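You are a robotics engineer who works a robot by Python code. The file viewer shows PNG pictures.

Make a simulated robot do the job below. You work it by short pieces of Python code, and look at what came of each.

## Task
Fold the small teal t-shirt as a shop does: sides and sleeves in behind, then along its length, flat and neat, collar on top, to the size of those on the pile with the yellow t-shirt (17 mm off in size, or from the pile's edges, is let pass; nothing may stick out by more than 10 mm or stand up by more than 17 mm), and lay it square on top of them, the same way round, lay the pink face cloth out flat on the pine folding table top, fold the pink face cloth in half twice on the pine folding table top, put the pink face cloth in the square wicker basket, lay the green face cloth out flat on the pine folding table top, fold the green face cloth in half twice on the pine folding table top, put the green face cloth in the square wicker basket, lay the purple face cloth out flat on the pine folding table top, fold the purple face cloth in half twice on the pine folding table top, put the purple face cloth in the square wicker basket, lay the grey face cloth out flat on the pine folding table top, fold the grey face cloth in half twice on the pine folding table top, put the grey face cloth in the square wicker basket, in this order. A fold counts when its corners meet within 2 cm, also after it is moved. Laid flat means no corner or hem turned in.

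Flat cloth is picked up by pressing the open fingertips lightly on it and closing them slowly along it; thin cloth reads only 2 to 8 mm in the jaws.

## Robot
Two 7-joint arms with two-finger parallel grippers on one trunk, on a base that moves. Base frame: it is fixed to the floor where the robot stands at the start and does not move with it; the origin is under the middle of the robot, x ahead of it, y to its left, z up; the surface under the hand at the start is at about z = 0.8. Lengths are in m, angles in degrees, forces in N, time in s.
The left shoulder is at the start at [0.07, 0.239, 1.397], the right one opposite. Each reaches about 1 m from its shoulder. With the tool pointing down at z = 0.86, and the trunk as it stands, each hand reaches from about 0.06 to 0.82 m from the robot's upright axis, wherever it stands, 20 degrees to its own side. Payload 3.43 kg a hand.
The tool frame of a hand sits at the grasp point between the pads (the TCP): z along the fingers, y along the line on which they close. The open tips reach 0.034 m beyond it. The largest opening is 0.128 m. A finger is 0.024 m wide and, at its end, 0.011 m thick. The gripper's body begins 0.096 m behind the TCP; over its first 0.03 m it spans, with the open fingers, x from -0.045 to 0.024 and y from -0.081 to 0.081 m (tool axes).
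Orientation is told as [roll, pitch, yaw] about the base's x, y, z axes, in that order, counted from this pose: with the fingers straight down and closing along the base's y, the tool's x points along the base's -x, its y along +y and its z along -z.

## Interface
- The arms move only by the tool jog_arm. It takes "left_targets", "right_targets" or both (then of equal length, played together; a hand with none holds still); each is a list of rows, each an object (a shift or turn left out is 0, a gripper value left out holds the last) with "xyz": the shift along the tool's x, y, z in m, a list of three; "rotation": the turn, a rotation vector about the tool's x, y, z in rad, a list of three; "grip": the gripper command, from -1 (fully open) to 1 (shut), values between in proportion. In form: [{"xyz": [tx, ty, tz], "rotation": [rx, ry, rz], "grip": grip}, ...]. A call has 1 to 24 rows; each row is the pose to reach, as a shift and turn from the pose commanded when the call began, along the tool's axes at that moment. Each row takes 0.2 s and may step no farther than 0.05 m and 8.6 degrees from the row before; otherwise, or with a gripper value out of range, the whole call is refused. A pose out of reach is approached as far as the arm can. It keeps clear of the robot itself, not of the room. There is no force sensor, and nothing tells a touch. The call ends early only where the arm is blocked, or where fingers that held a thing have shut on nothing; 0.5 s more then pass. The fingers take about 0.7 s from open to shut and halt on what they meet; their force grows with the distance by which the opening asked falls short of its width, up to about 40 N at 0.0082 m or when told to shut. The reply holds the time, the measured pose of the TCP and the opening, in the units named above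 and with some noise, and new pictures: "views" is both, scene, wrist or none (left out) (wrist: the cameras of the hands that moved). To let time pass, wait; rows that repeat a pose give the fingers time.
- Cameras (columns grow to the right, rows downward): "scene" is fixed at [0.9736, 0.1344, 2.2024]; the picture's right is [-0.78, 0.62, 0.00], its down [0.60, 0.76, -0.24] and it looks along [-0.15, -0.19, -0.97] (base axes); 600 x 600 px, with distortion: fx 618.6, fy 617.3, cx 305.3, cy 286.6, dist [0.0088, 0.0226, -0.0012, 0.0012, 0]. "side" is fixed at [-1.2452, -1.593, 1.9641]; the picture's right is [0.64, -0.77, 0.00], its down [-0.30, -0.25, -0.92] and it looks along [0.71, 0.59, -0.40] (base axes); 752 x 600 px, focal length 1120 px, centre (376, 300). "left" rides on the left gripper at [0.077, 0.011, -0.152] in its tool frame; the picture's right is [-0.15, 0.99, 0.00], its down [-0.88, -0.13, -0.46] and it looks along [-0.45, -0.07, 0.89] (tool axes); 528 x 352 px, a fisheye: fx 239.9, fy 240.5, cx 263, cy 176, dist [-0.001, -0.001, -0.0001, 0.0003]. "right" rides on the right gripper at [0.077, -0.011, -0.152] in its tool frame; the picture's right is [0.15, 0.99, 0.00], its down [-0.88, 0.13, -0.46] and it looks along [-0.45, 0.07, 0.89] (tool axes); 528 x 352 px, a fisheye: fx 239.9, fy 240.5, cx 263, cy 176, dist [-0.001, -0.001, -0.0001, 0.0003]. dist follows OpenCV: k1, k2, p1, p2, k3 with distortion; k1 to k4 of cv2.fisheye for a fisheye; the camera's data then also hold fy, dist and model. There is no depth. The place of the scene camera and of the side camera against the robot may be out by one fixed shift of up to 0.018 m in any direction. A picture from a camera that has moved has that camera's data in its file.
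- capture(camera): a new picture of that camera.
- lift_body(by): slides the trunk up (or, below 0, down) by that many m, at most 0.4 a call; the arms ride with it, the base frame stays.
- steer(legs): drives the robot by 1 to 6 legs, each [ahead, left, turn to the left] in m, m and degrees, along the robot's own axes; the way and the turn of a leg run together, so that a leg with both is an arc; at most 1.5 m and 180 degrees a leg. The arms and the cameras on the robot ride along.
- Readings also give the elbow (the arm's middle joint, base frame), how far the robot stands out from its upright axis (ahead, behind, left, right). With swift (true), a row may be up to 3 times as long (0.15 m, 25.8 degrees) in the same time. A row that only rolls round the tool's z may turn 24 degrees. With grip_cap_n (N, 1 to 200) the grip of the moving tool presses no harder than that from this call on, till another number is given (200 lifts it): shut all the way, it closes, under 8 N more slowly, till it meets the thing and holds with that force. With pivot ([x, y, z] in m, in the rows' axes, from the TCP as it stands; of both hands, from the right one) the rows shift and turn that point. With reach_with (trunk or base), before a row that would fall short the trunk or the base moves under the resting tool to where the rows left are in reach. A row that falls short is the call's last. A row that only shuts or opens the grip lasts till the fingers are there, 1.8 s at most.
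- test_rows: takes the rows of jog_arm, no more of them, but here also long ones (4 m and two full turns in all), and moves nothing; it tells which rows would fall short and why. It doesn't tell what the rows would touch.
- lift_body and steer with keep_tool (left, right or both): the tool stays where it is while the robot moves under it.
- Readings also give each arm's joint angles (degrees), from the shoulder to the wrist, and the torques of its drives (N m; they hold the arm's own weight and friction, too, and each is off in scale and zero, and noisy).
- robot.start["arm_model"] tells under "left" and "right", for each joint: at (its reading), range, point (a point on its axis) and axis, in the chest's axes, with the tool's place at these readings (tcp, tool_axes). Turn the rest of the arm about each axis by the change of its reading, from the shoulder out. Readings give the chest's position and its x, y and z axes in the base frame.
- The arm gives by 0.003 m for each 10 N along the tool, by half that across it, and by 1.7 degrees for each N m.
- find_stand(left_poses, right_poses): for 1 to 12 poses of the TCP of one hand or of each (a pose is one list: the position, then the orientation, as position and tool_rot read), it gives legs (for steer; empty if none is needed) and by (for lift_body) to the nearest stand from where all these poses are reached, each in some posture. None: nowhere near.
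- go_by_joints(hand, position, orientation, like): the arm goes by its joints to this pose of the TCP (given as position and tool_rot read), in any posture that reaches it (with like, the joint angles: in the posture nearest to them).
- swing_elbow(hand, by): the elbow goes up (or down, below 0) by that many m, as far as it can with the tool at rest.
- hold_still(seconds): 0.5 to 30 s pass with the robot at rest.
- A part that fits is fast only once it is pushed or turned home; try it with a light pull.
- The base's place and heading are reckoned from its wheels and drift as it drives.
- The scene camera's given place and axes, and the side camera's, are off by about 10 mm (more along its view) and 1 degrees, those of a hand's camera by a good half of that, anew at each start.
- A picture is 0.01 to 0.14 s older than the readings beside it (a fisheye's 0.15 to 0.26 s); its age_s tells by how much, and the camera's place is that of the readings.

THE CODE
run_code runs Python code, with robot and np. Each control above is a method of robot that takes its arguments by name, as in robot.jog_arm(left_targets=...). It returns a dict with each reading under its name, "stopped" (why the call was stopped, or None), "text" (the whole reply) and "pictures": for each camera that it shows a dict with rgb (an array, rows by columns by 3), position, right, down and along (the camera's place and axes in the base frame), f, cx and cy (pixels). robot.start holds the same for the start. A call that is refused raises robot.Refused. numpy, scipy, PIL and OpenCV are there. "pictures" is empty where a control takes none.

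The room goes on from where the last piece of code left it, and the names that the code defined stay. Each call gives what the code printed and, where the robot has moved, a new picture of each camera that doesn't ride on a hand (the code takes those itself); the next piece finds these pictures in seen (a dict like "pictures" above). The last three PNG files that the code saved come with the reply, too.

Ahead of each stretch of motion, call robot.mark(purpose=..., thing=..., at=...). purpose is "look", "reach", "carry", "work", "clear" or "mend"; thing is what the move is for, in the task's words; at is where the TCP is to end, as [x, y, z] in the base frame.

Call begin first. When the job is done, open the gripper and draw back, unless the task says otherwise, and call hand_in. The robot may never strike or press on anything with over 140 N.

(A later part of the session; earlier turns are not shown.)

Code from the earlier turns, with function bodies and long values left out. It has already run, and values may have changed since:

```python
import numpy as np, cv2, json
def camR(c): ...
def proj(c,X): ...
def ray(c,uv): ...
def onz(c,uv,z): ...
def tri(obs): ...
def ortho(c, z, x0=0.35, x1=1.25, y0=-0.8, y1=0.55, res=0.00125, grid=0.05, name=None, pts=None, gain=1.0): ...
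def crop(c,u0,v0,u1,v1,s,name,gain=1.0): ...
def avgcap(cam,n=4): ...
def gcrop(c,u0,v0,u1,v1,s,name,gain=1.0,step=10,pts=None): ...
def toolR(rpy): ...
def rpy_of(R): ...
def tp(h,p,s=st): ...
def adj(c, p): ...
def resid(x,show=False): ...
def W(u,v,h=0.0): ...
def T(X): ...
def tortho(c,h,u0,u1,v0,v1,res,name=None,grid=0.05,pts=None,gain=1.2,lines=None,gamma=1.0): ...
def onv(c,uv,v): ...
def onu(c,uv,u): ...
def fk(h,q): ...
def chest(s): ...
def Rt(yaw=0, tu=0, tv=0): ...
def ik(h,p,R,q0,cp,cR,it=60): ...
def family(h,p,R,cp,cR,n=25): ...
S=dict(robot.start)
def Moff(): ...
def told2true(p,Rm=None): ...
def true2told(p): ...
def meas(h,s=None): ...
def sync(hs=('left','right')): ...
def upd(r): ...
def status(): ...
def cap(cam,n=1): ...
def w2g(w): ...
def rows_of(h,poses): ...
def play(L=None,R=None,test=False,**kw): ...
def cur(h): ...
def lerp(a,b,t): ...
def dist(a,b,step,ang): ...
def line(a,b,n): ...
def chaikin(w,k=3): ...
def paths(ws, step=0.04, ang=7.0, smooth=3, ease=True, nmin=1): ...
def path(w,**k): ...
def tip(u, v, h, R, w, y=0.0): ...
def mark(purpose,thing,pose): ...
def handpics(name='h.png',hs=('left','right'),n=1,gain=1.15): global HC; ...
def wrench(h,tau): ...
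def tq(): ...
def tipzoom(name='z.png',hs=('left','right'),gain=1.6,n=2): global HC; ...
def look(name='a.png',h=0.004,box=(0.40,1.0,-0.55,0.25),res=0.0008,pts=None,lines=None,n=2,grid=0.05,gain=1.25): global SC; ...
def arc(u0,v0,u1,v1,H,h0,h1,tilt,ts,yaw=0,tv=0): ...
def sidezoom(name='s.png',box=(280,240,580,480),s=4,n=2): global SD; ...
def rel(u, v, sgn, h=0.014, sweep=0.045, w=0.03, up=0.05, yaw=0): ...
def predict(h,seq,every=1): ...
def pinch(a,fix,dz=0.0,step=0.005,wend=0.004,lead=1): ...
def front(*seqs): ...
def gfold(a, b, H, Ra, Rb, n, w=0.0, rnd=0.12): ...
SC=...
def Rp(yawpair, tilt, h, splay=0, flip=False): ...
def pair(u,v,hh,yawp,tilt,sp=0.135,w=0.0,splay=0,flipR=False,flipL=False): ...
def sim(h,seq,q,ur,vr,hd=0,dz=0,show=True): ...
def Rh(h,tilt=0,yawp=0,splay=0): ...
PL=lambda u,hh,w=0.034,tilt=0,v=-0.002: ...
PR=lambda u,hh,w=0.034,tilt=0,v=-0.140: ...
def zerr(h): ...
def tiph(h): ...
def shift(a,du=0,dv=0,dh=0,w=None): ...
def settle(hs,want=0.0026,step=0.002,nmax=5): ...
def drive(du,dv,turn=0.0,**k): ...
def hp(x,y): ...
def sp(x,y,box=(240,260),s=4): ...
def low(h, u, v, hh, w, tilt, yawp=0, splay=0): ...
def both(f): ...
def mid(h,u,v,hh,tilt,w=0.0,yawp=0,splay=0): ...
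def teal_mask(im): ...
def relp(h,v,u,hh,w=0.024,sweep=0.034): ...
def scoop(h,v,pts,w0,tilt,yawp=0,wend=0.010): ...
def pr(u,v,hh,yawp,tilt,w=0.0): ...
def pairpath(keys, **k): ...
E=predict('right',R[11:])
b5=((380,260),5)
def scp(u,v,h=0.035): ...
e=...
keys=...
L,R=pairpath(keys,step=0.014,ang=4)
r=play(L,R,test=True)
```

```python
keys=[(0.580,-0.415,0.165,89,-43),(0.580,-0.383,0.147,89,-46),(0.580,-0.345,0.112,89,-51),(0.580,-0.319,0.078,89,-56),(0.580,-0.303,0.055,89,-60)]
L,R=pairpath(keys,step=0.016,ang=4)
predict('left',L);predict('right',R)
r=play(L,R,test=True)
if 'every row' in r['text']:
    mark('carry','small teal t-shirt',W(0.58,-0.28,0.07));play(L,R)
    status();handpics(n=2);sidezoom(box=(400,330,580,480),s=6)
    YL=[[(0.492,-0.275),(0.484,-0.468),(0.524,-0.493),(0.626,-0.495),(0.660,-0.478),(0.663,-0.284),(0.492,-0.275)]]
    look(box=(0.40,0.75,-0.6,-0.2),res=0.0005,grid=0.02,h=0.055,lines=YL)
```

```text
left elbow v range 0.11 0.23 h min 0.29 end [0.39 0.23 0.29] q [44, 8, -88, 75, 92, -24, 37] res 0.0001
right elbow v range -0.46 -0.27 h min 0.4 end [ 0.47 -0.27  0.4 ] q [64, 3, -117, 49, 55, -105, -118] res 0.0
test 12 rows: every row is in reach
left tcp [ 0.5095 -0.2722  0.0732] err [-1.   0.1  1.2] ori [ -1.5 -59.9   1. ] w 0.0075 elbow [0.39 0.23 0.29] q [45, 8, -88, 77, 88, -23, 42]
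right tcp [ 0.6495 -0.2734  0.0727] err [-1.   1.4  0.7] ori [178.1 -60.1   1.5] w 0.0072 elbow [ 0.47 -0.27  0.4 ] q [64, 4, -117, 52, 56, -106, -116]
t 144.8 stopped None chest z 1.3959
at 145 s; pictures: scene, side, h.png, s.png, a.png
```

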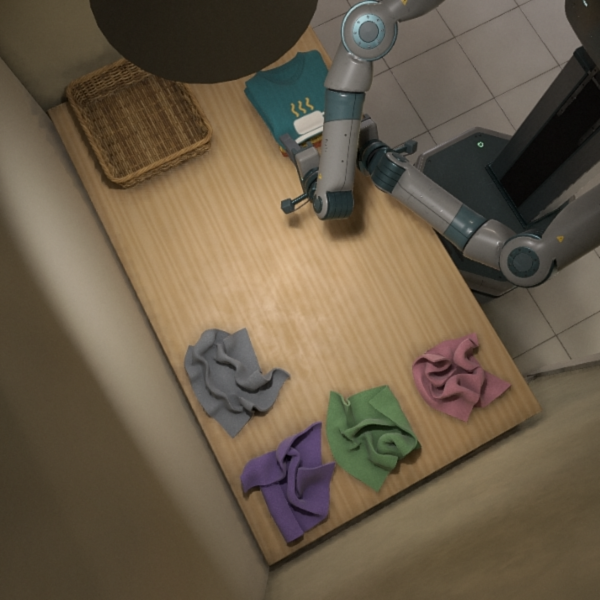

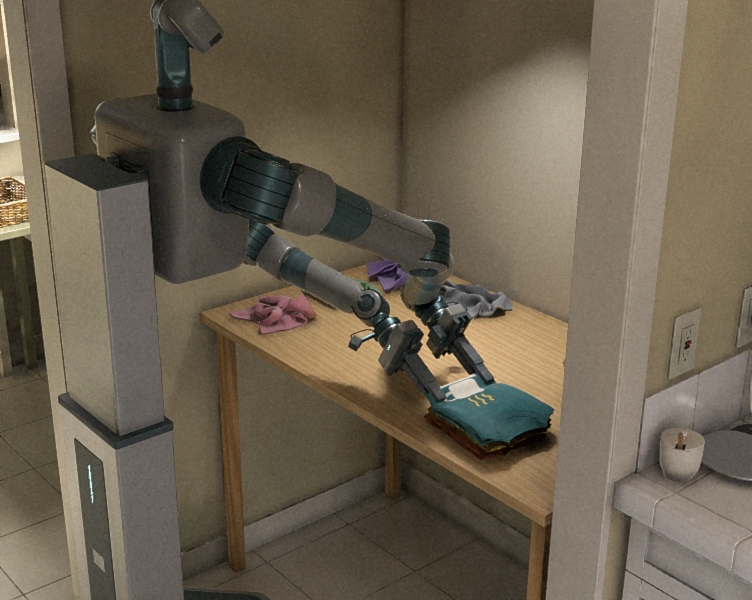

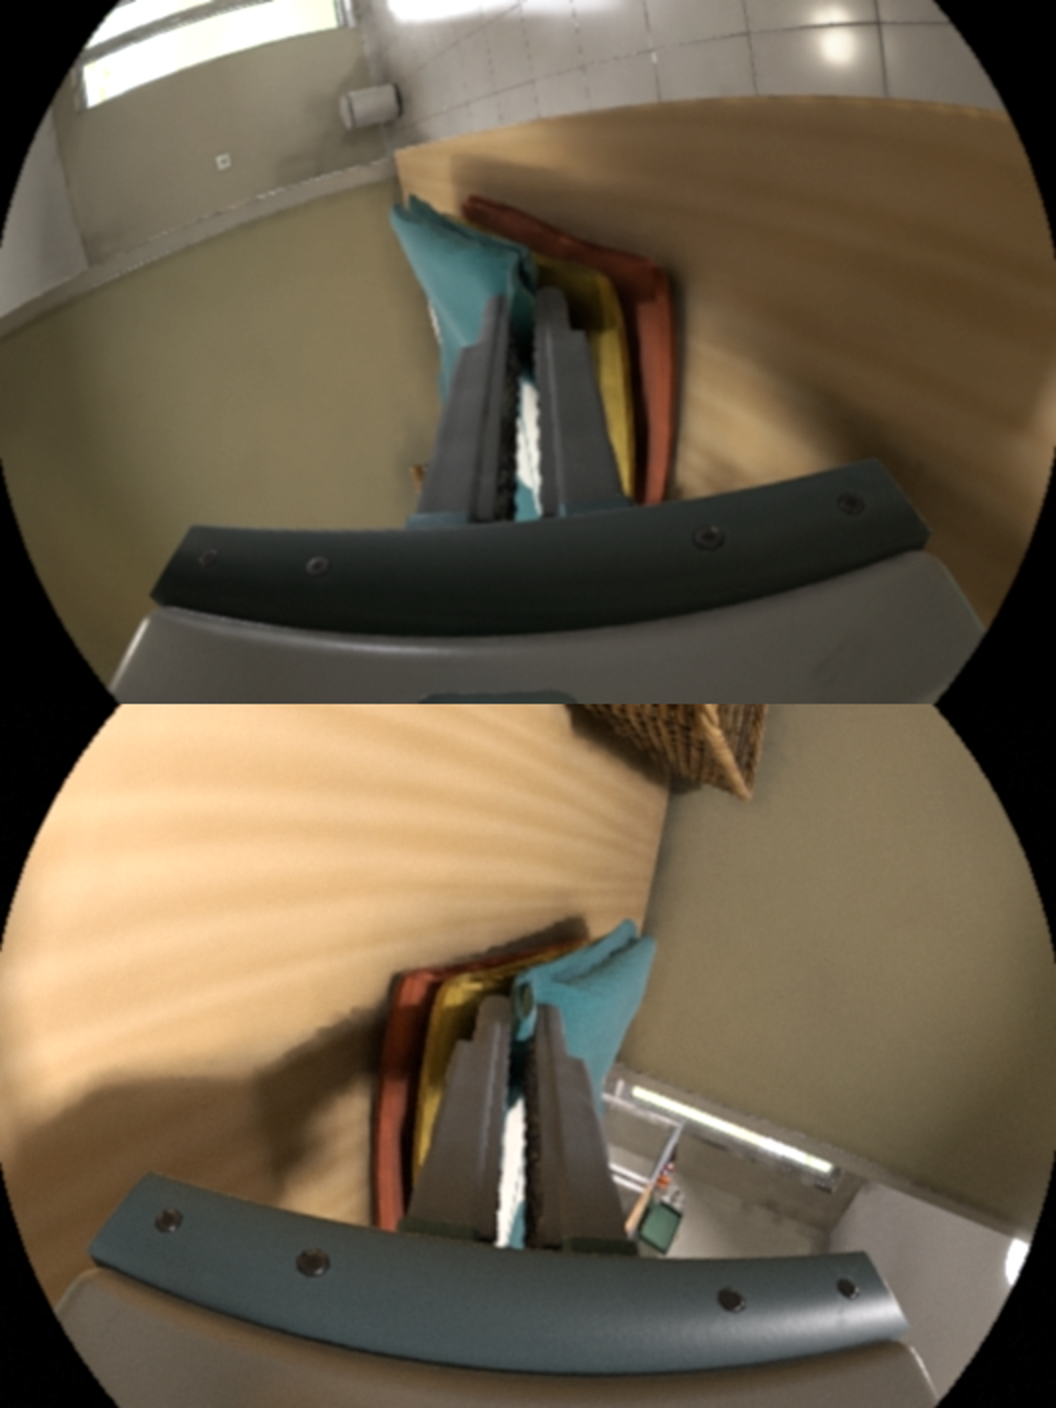

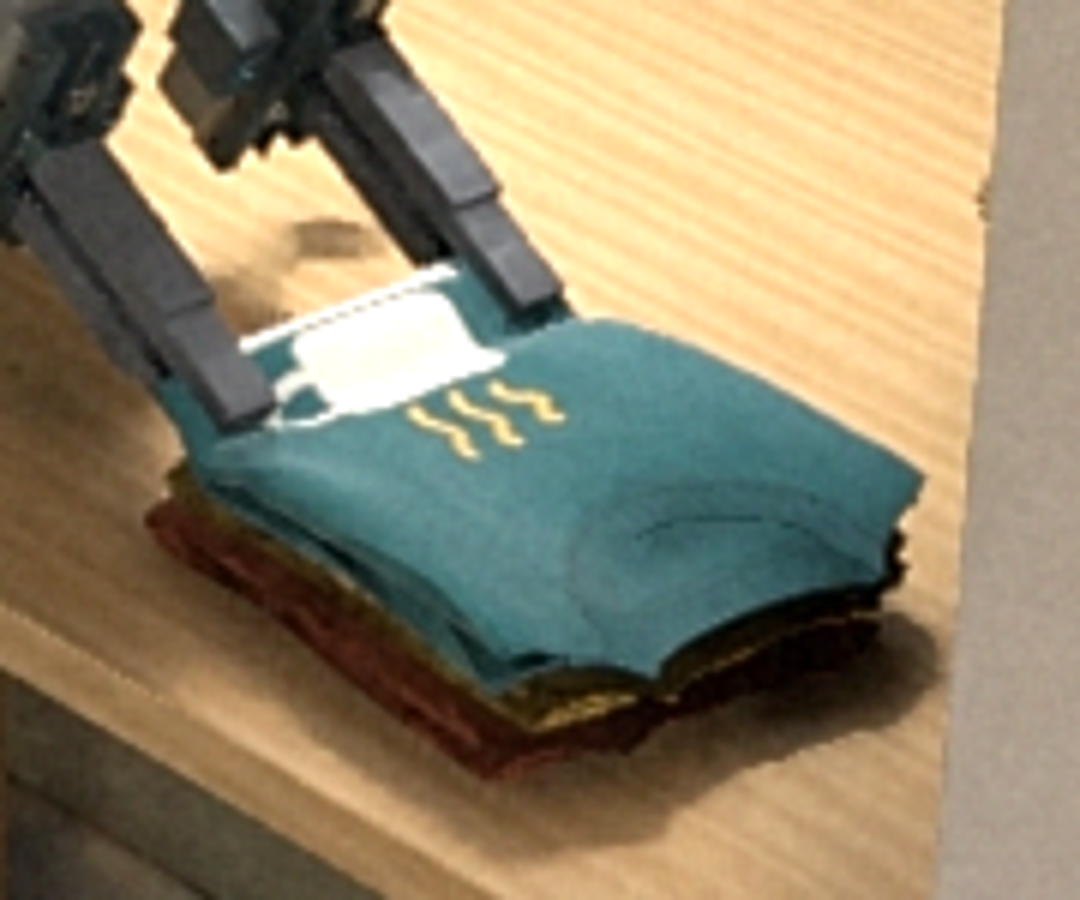

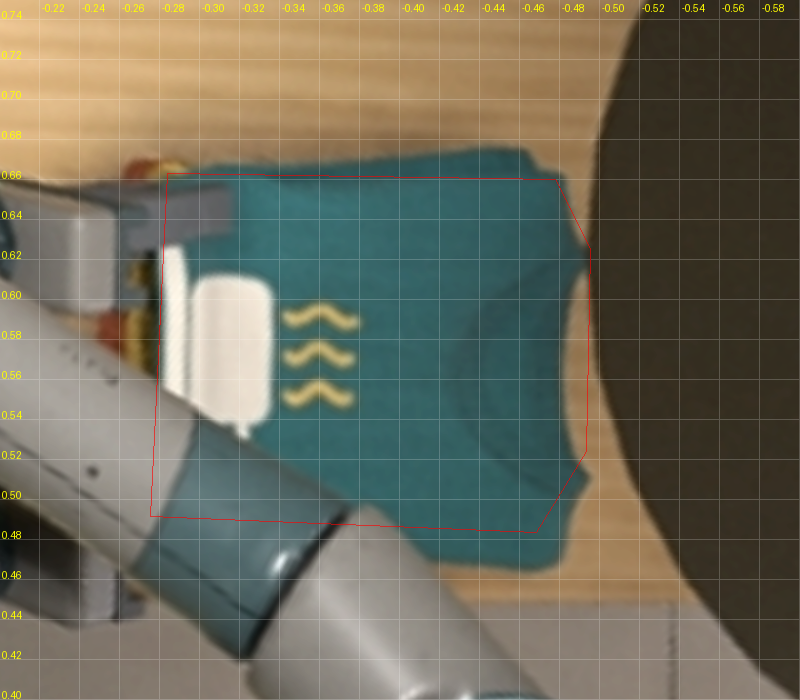

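```python
b6=((400,330),6)
for nm,o in {'hem near':[(HC['left'],hp(412,198)),(SD,sp(495,692,*b6))],
 'shoulder near':[(HC['left'],hp(392,209)),(SD,sp(528,663,*b6)),(SC,scp(0.468,-0.480,0.055))],
 'hem far':[(HC['right'],hp(630,920)),(SC,scp(0.675,-0.463,0.055))],
 'shoulder far':[(HC['right'],hp(655,940)),(SD,sp(922,478,*b6)),(SC,scp(0.662,-0.483,0.055))],
 'tip near':[(SD,sp(655,682,*b6)),(SC,scp(0.511,-0.496,0.055))]}.items():
    X,e=tri(o);print(nm,T(X).round(4),np.round(e,4))
handpics(n=4);SD=cap('side',5)
gcrop(HC['left'],185,85,345,185,7,'a.png',1.6,0);gcrop(HC['right'],185,90,345,190,7,'b.png',1.6,0)
gcrop(SD,420,380,565,470,8,'c.png',1.9,0)
```

```text
hem near [ 0.4676 -0.4692  0.0443] [0.0027 0.0027]
shoulder near [ 0.4712 -0.4784  0.0583] [0.0035 0.0024 0.0021]
hem far [ 0.6736 -0.4684  0.0455] [0.0004 0.0004]
shoulder far [ 0.6623 -0.4802  0.0608] [0.0024 0.0024 0.0009]
tip near [ 0.5077 -0.5015  0.0452] [0.0004 0.0004]
at 145 s; pictures: a.png, b.png, c.png
```

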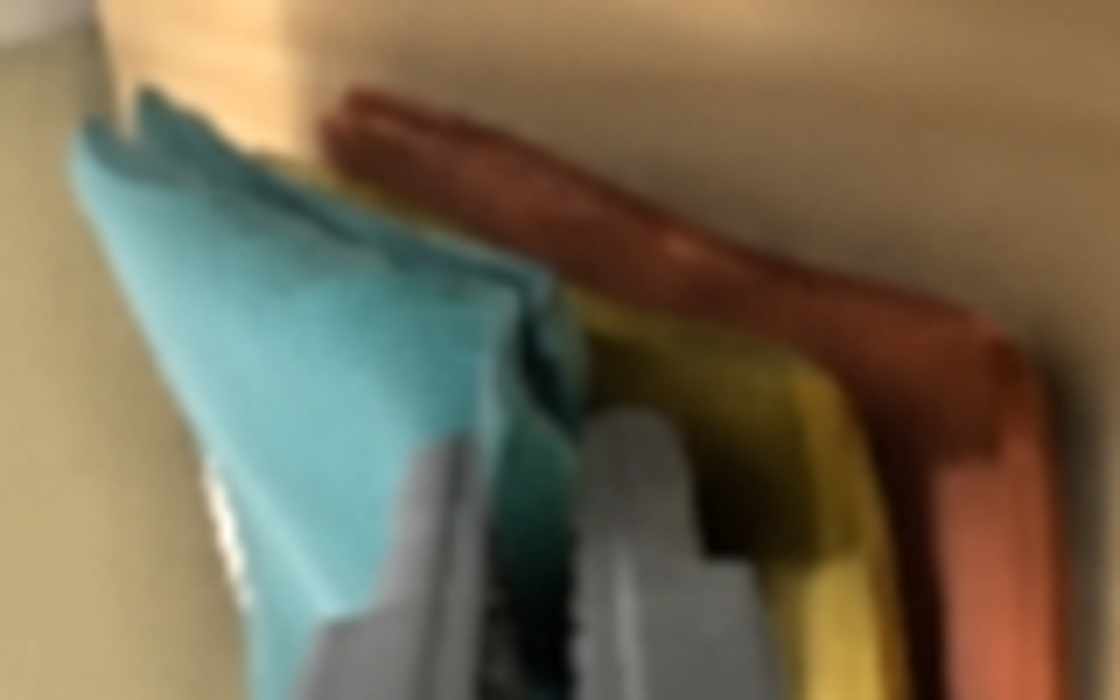

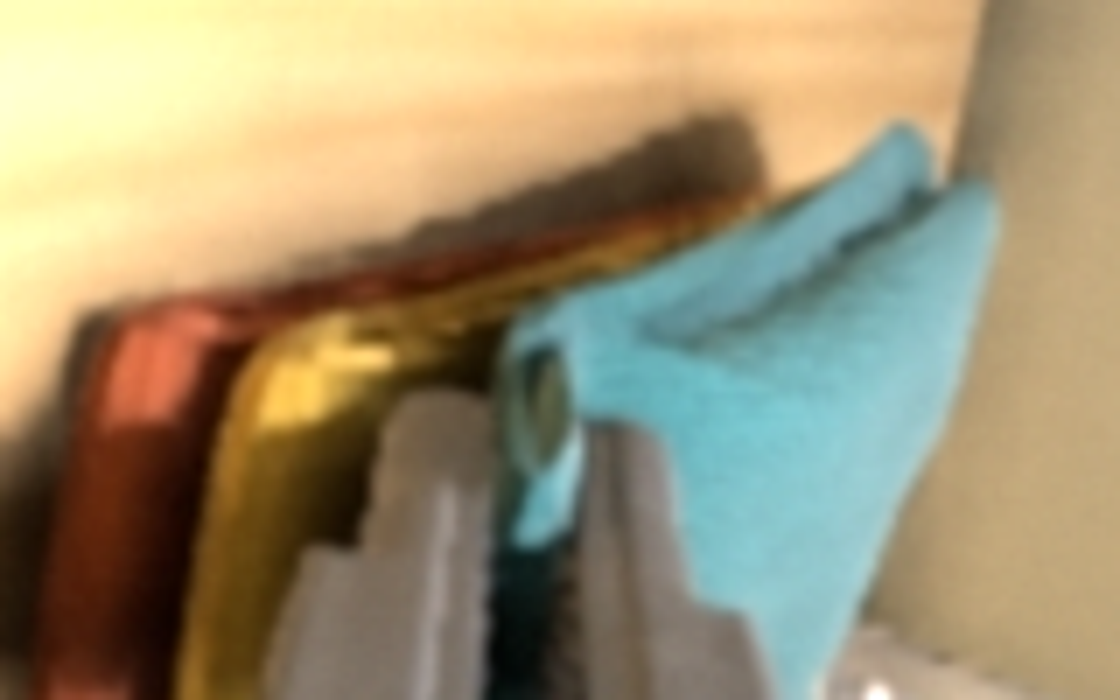

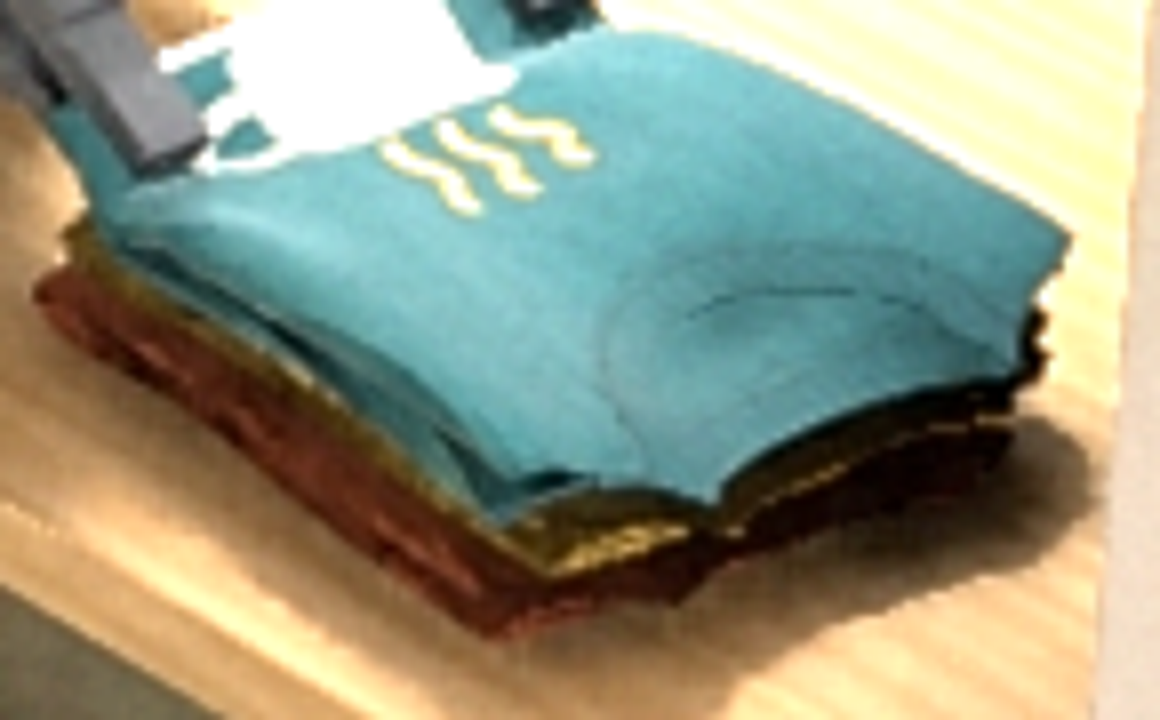

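```python
def opened(h,w):
    # open with the finger that is now underneath held still
    p,R,_=cur(h);s=-1 if R[2,1]>0 else 1
    return (p-R[:,1]*s*(w-0.0075)/2,R,w)
seqs=[]
for h in('left','right'):
    a=opened(h,0.036);b=shift(a,0,0.055,0.0);c=shift(a,0,0.075,0.035)
    seqs.append([(lerp(cur(h),a,0.5)[0],a[1],0.0),(a[0],a[1],0.02),a]+line(a,b,4)+line(b,c,2))
L,R=seqs
r=play(L,R,test=True)
if 'every row' in r['text']:
    mark('clear','small teal t-shirt',L[-1]);play(L,R)
    status();handpics(n=2);sidezoom(box=(400,350,580,480),s=7,n=4)
    look(box=(0.40,0.75,-0.6,-0.2),res=0.0005,grid=0.02,h=0.055,lines=YL)
```

```text
test 9 rows: every row is in reach
left tcp [ 0.5097 -0.2036  0.1207] err [-0.7  0.9  1.4] ori [ -1.9 -60.    1.3] w 0.036 elbow [0.4  0.31 0.32] q [49, 19, -89, 91, 84, -24, 50]
right tcp [ 0.6489 -0.2069  0.1192] err [-1.5 -0.  -0.1] ori [178.1 -60.1   1.6] w 0.0357 elbow [ 0.48 -0.24  0.42] q [67, -1, -114, 53, 58, -113, -115]
t 148.1 stopped None chest z 1.3958
at 148 s; pictures: scene, side, h.png, s.png, a.png
```

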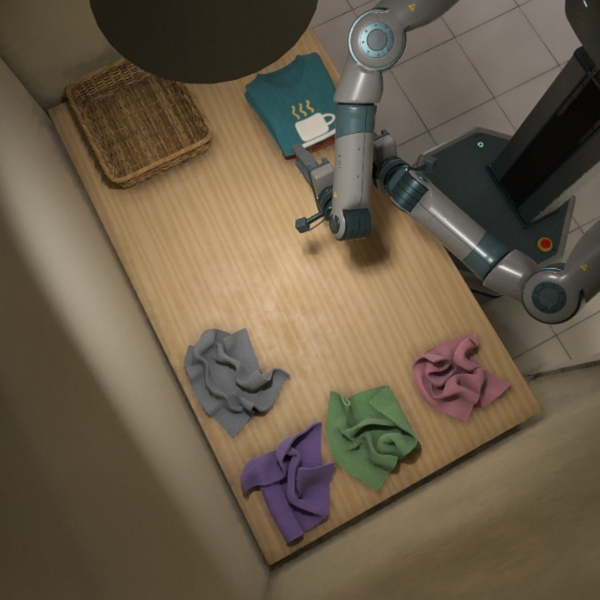

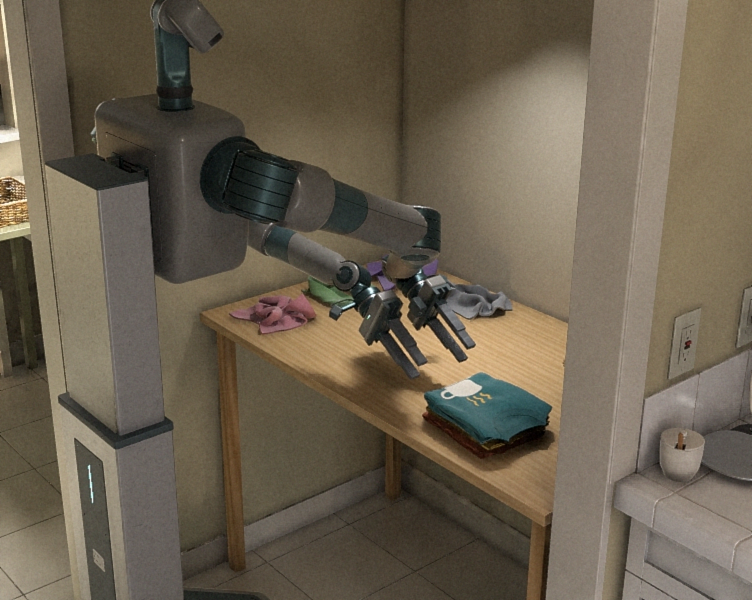

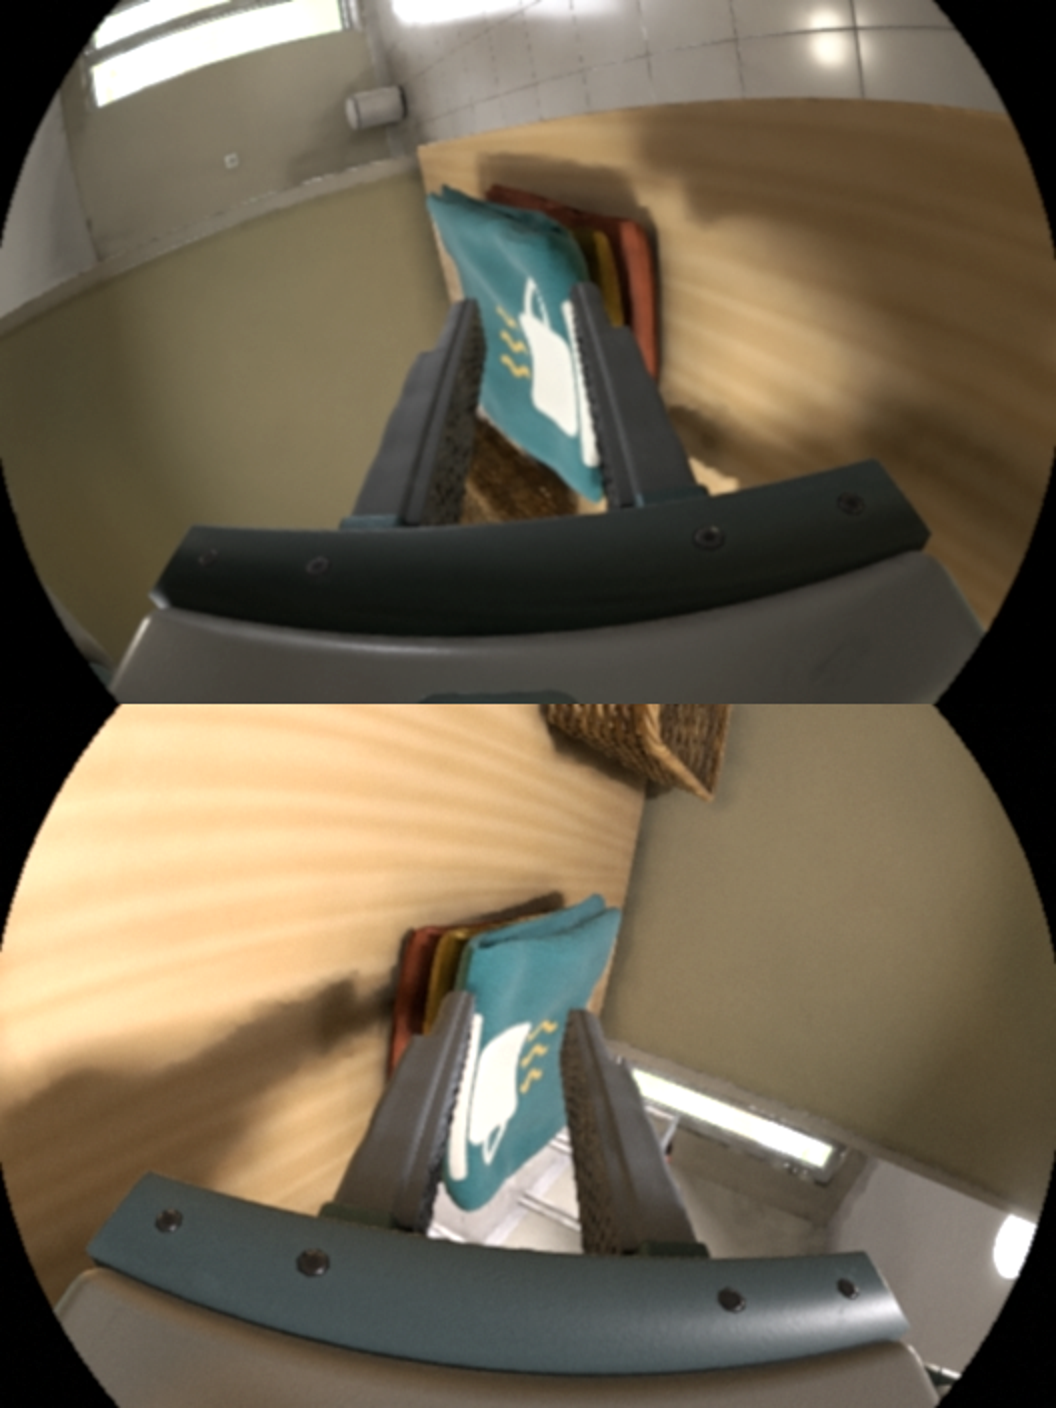

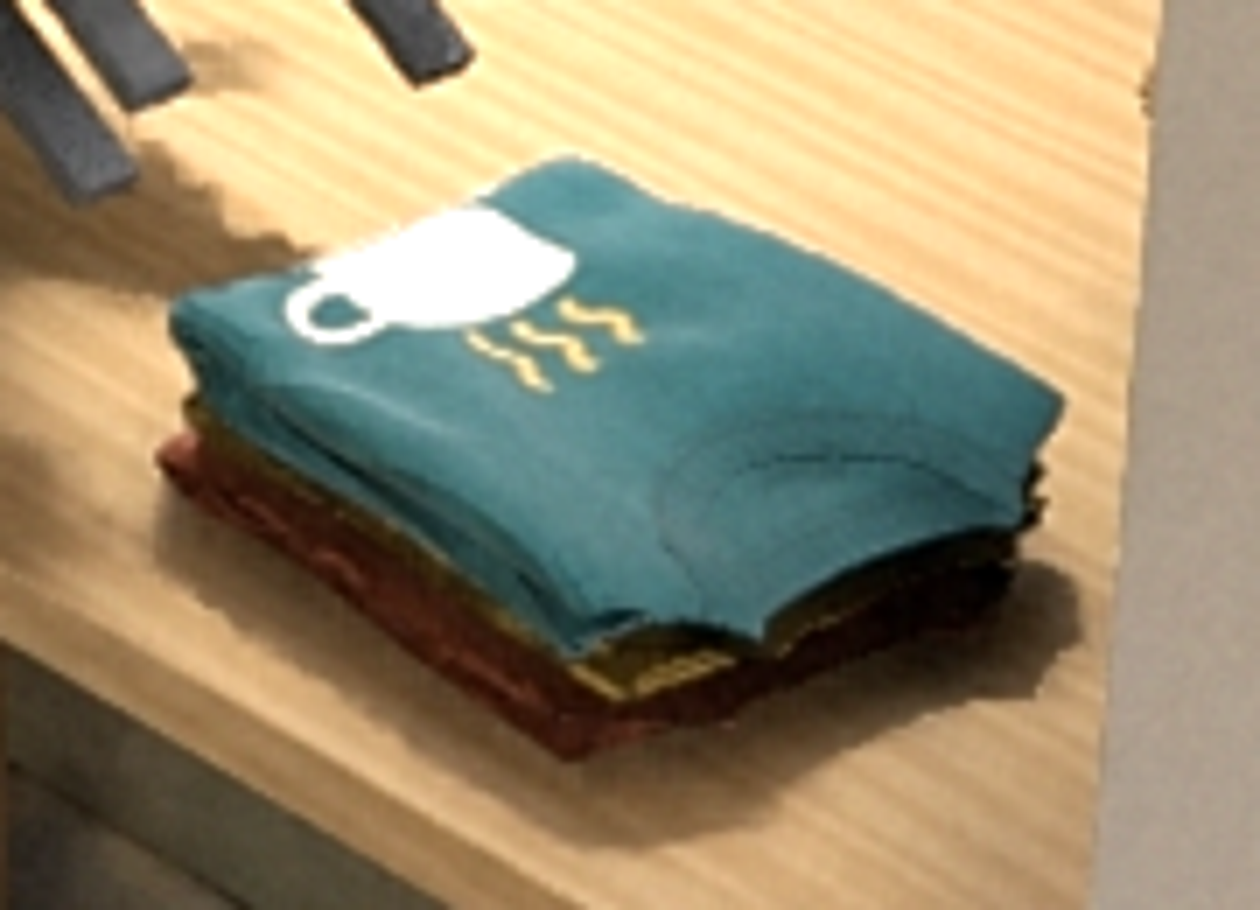

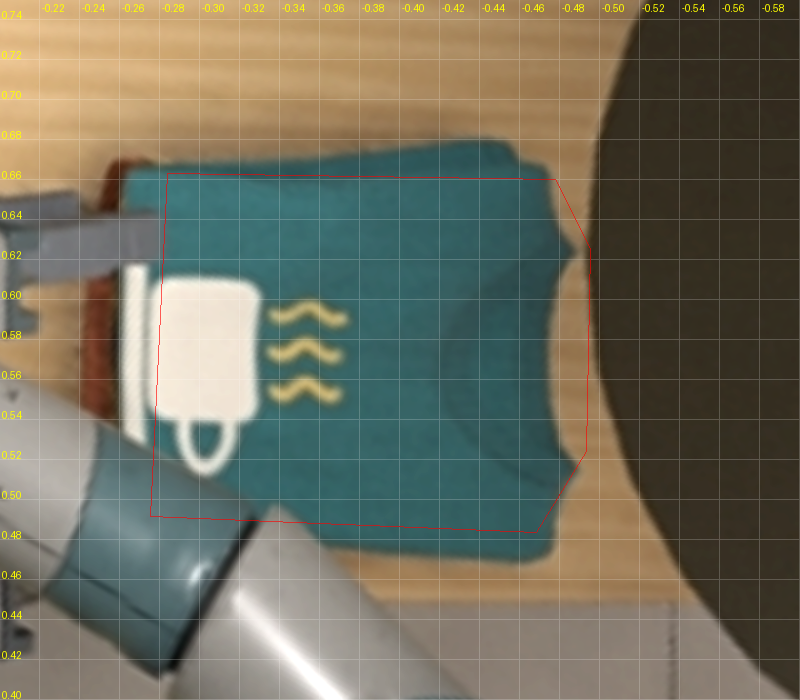

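```python
def lowb(h,u,v,hh,w,tilt,yawp):
    # as low(), for tips pointing back (tilt<0): the other finger is underneath
    return tip(u,v,hh,Rh(h,tilt,yawp),w,y=(1 if h=='left' else -1)*w/2)
seqs=[]
for h,u in(('left',0.508),('right',0.648)):
    f=lambda v,hh,w:lowb(h,u,v,hh,w,-60,90)
    pts=[f(-0.245,0.034,0.055),f(-0.262,0.032,0.06),f(-0.272,0.040,0.055),f(-0.281,0.050,0.04)]
    s=line(cur(h),pts[0],3)+line(pts[0],pts[1],1)+line(pts[1],pts[2],1)+line(pts[2],pts[3],2)
    for g,w in zip([0.04,0.03,0.02,0,0,0],[0.03,0.02,0.008,0.008,0.008,0.008]):
        p,R_,_=f(-0.281,0.050,w);s.append((p,R_,g))
    seqs.append(s)
L,R=seqs
r=play(L,R,test=True)
if 'every row' in r['text']:
    mark('mend','small teal t-shirt',L[-1]);play(L,R)
    status();handpics(n=1);sidezoom(box=(400,350,580,480),s=6,n=2)
```

```text
test 13 rows: every row is in reach
left tcp [ 0.5078 -0.2537  0.0716] err [-0.2 -0.2  1.1] ori [ -0.5 -60.    0.4] w 0.0064 elbow [0.39 0.25 0.29] q [45, 11, -89, 79, 88, -22, 42]
right tcp [ 0.6467 -0.2549  0.0712] err [-1.3 -1.3  0.7] ori [179.7 -60.1   0.5] w 0.0067 elbow [ 0.47 -0.26  0.4 ] q [64, 2, -117, 51, 56, -106, -116]
t 151.6 stopped None chest z 1.3959
at 152 s; pictures: scene, side, h.png, s.png
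```

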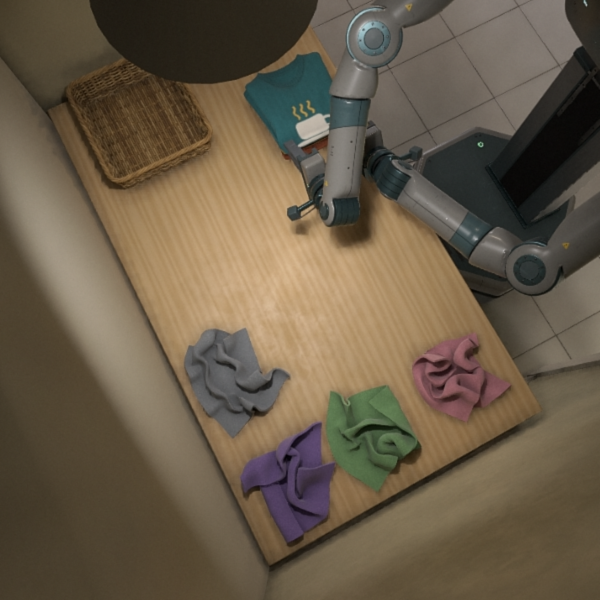

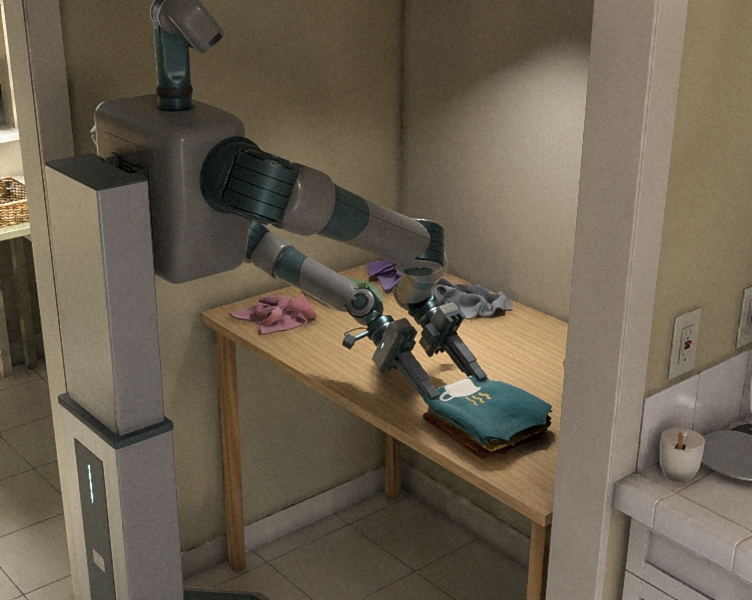

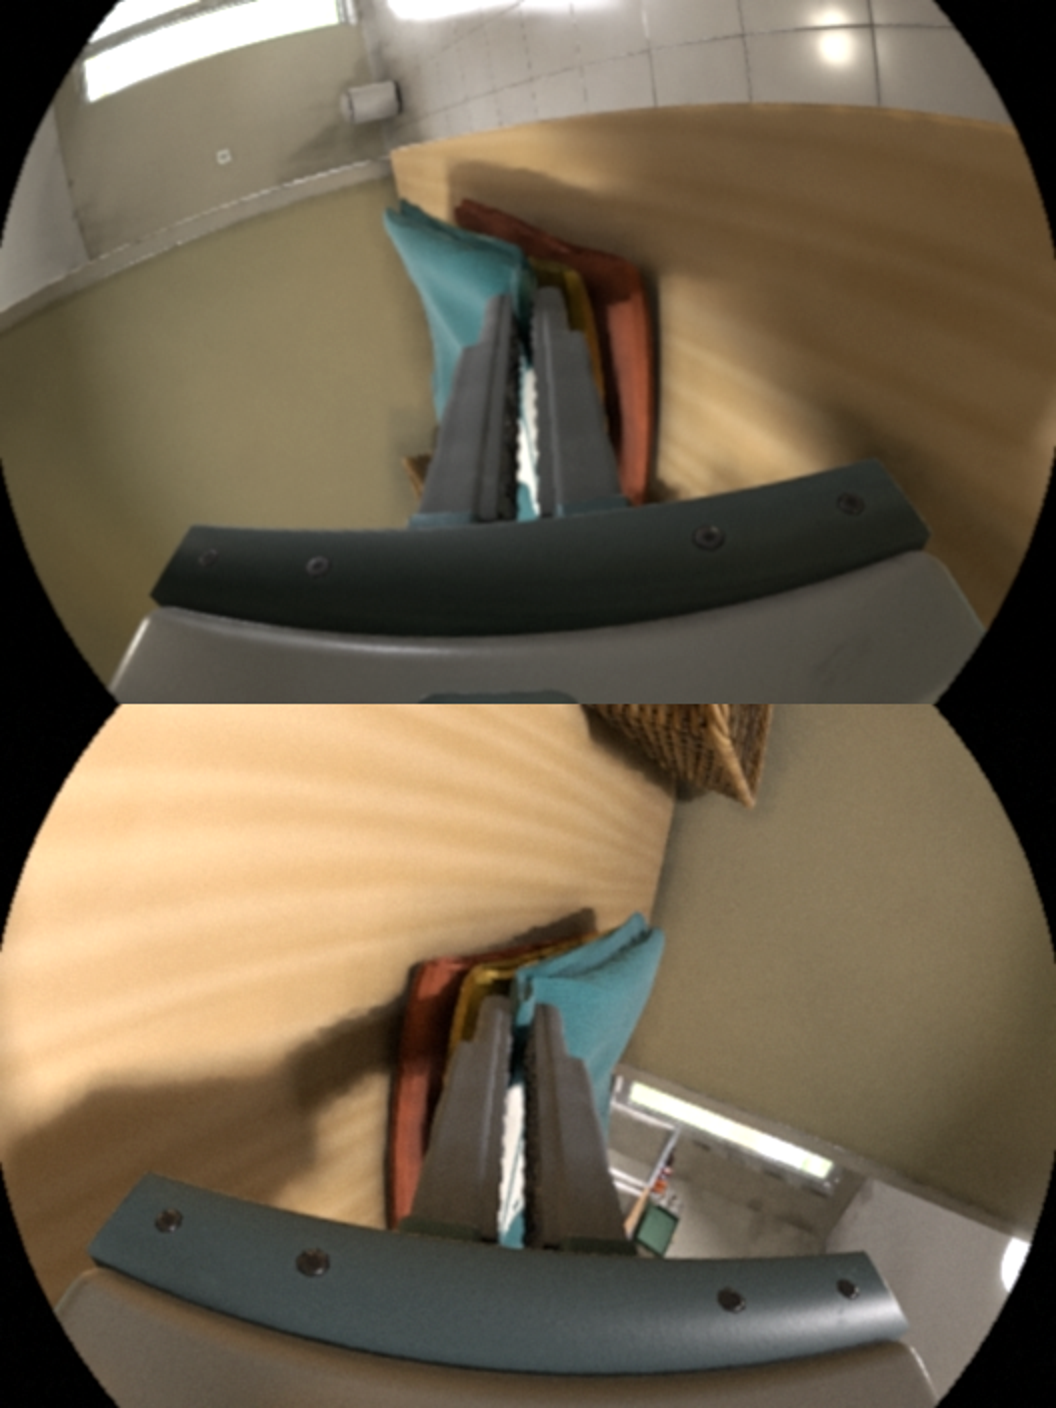

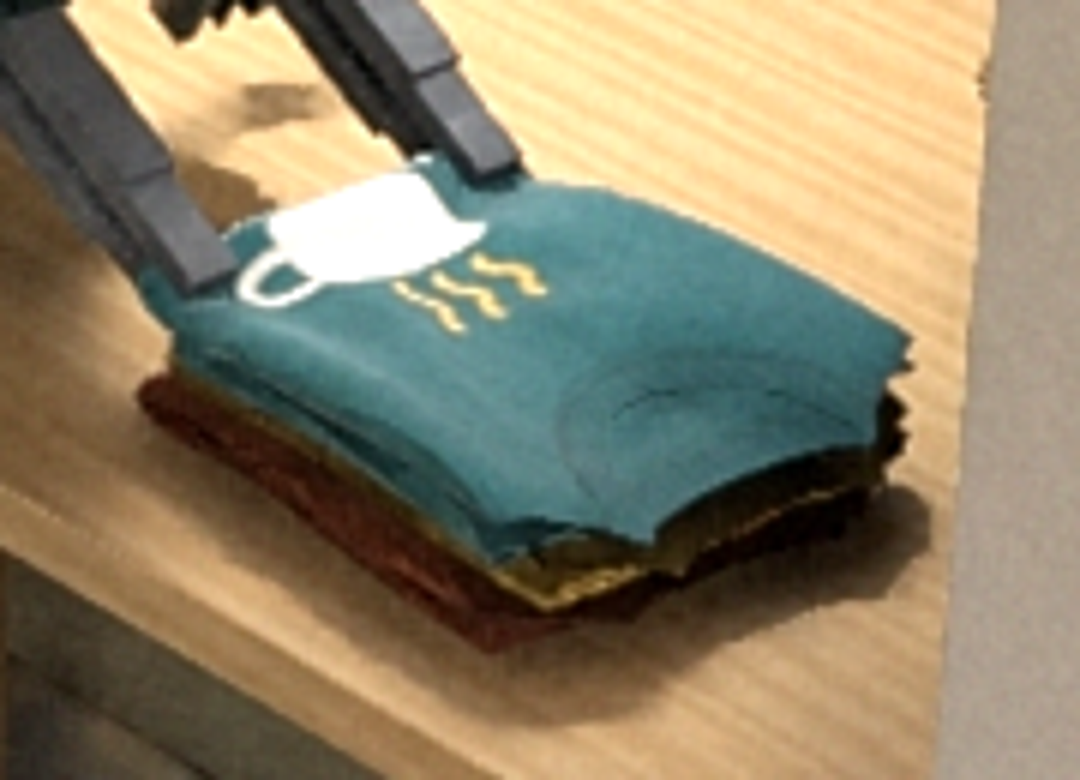

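```python
keys=[(0.578,-0.283,0.0535,90,-60),(0.578,-0.285,0.13,90,-45),(0.578,-0.31,0.23,90,-25),(0.59,-0.29,0.30,75,-10),(0.66,-0.14,0.29,25,15),(0.72,-0.085,0.245,0,35)]
L,R=pairpath(keys,step=0.03,ang=6.5)
predict('left',L);predict('right',R)
r=play(L,R,test=True)
if 'every row' in r['text']:
    mark('mend','small teal t-shirt',W(0.66,-0.085,0.03));play(L,R);status()
    drive(0.15,0);status()
    handpics(n=1);sidezoom(box=(380,250,580,480),s=4,n=2)
    look(box=(0.40,0.75,-0.6,-0.2),res=0.0005,grid=0.02,h=0.035,lines=YL)
```

```text
left elbow v range 0.12 0.3 h min 0.31 end [0.51 0.3  0.59] q [90, 16, -111, 101, 48, -71, 9] res 0.0001
right elbow v range -0.52 -0.27 h min 0.41 end [ 0.45 -0.47  0.47] q [70, 32, -84, 109, 38, -83, -12] res 0.0001
test 24 rows: every row is in reach
left tcp [ 0.7001 -0.0156  0.274 ] err [-0.4 -0.6  1.1] ori [-90.1   0.3 -35. ] w 0.0064 elbow [0.51 0.3  0.59] q [91, 16, -111, 103, 48, -72, 10]
right tcp [ 0.699  -0.1556  0.2733] err [-1.5 -0.6  0.4] ori [ 90.   -0.  -35.1] w 0.0064 elbow [ 0.45 -0.48  0.48] q [72, 33, -86, 110, 39, -83, -10]
t 157.0 stopped None chest z 1.3953
base [ 0.1669 -0.0422] -10.1 None
left tcp [ 0.8461 -0.0155  0.2748] err [0. 0. 0.] ori [-89.9   0.2 -35.2] w 0.0064 elbow [0.66 0.3  0.59] q [91, 16, -111, 103, 48, -72, 10]
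right tcp [ 0.8452 -0.1557  0.2735] err [0. 0. 0.] ori [ 90.    0.1 -35.2] w 0.0064 elbow [ 0.6  -0.48  0.48] q [72, 33, -86, 110, 38, -82, -10]
t 159.7 stopped None chest z 1.3954
at 163 s; pictures: scene, side, h.png, s.png, a.png
```

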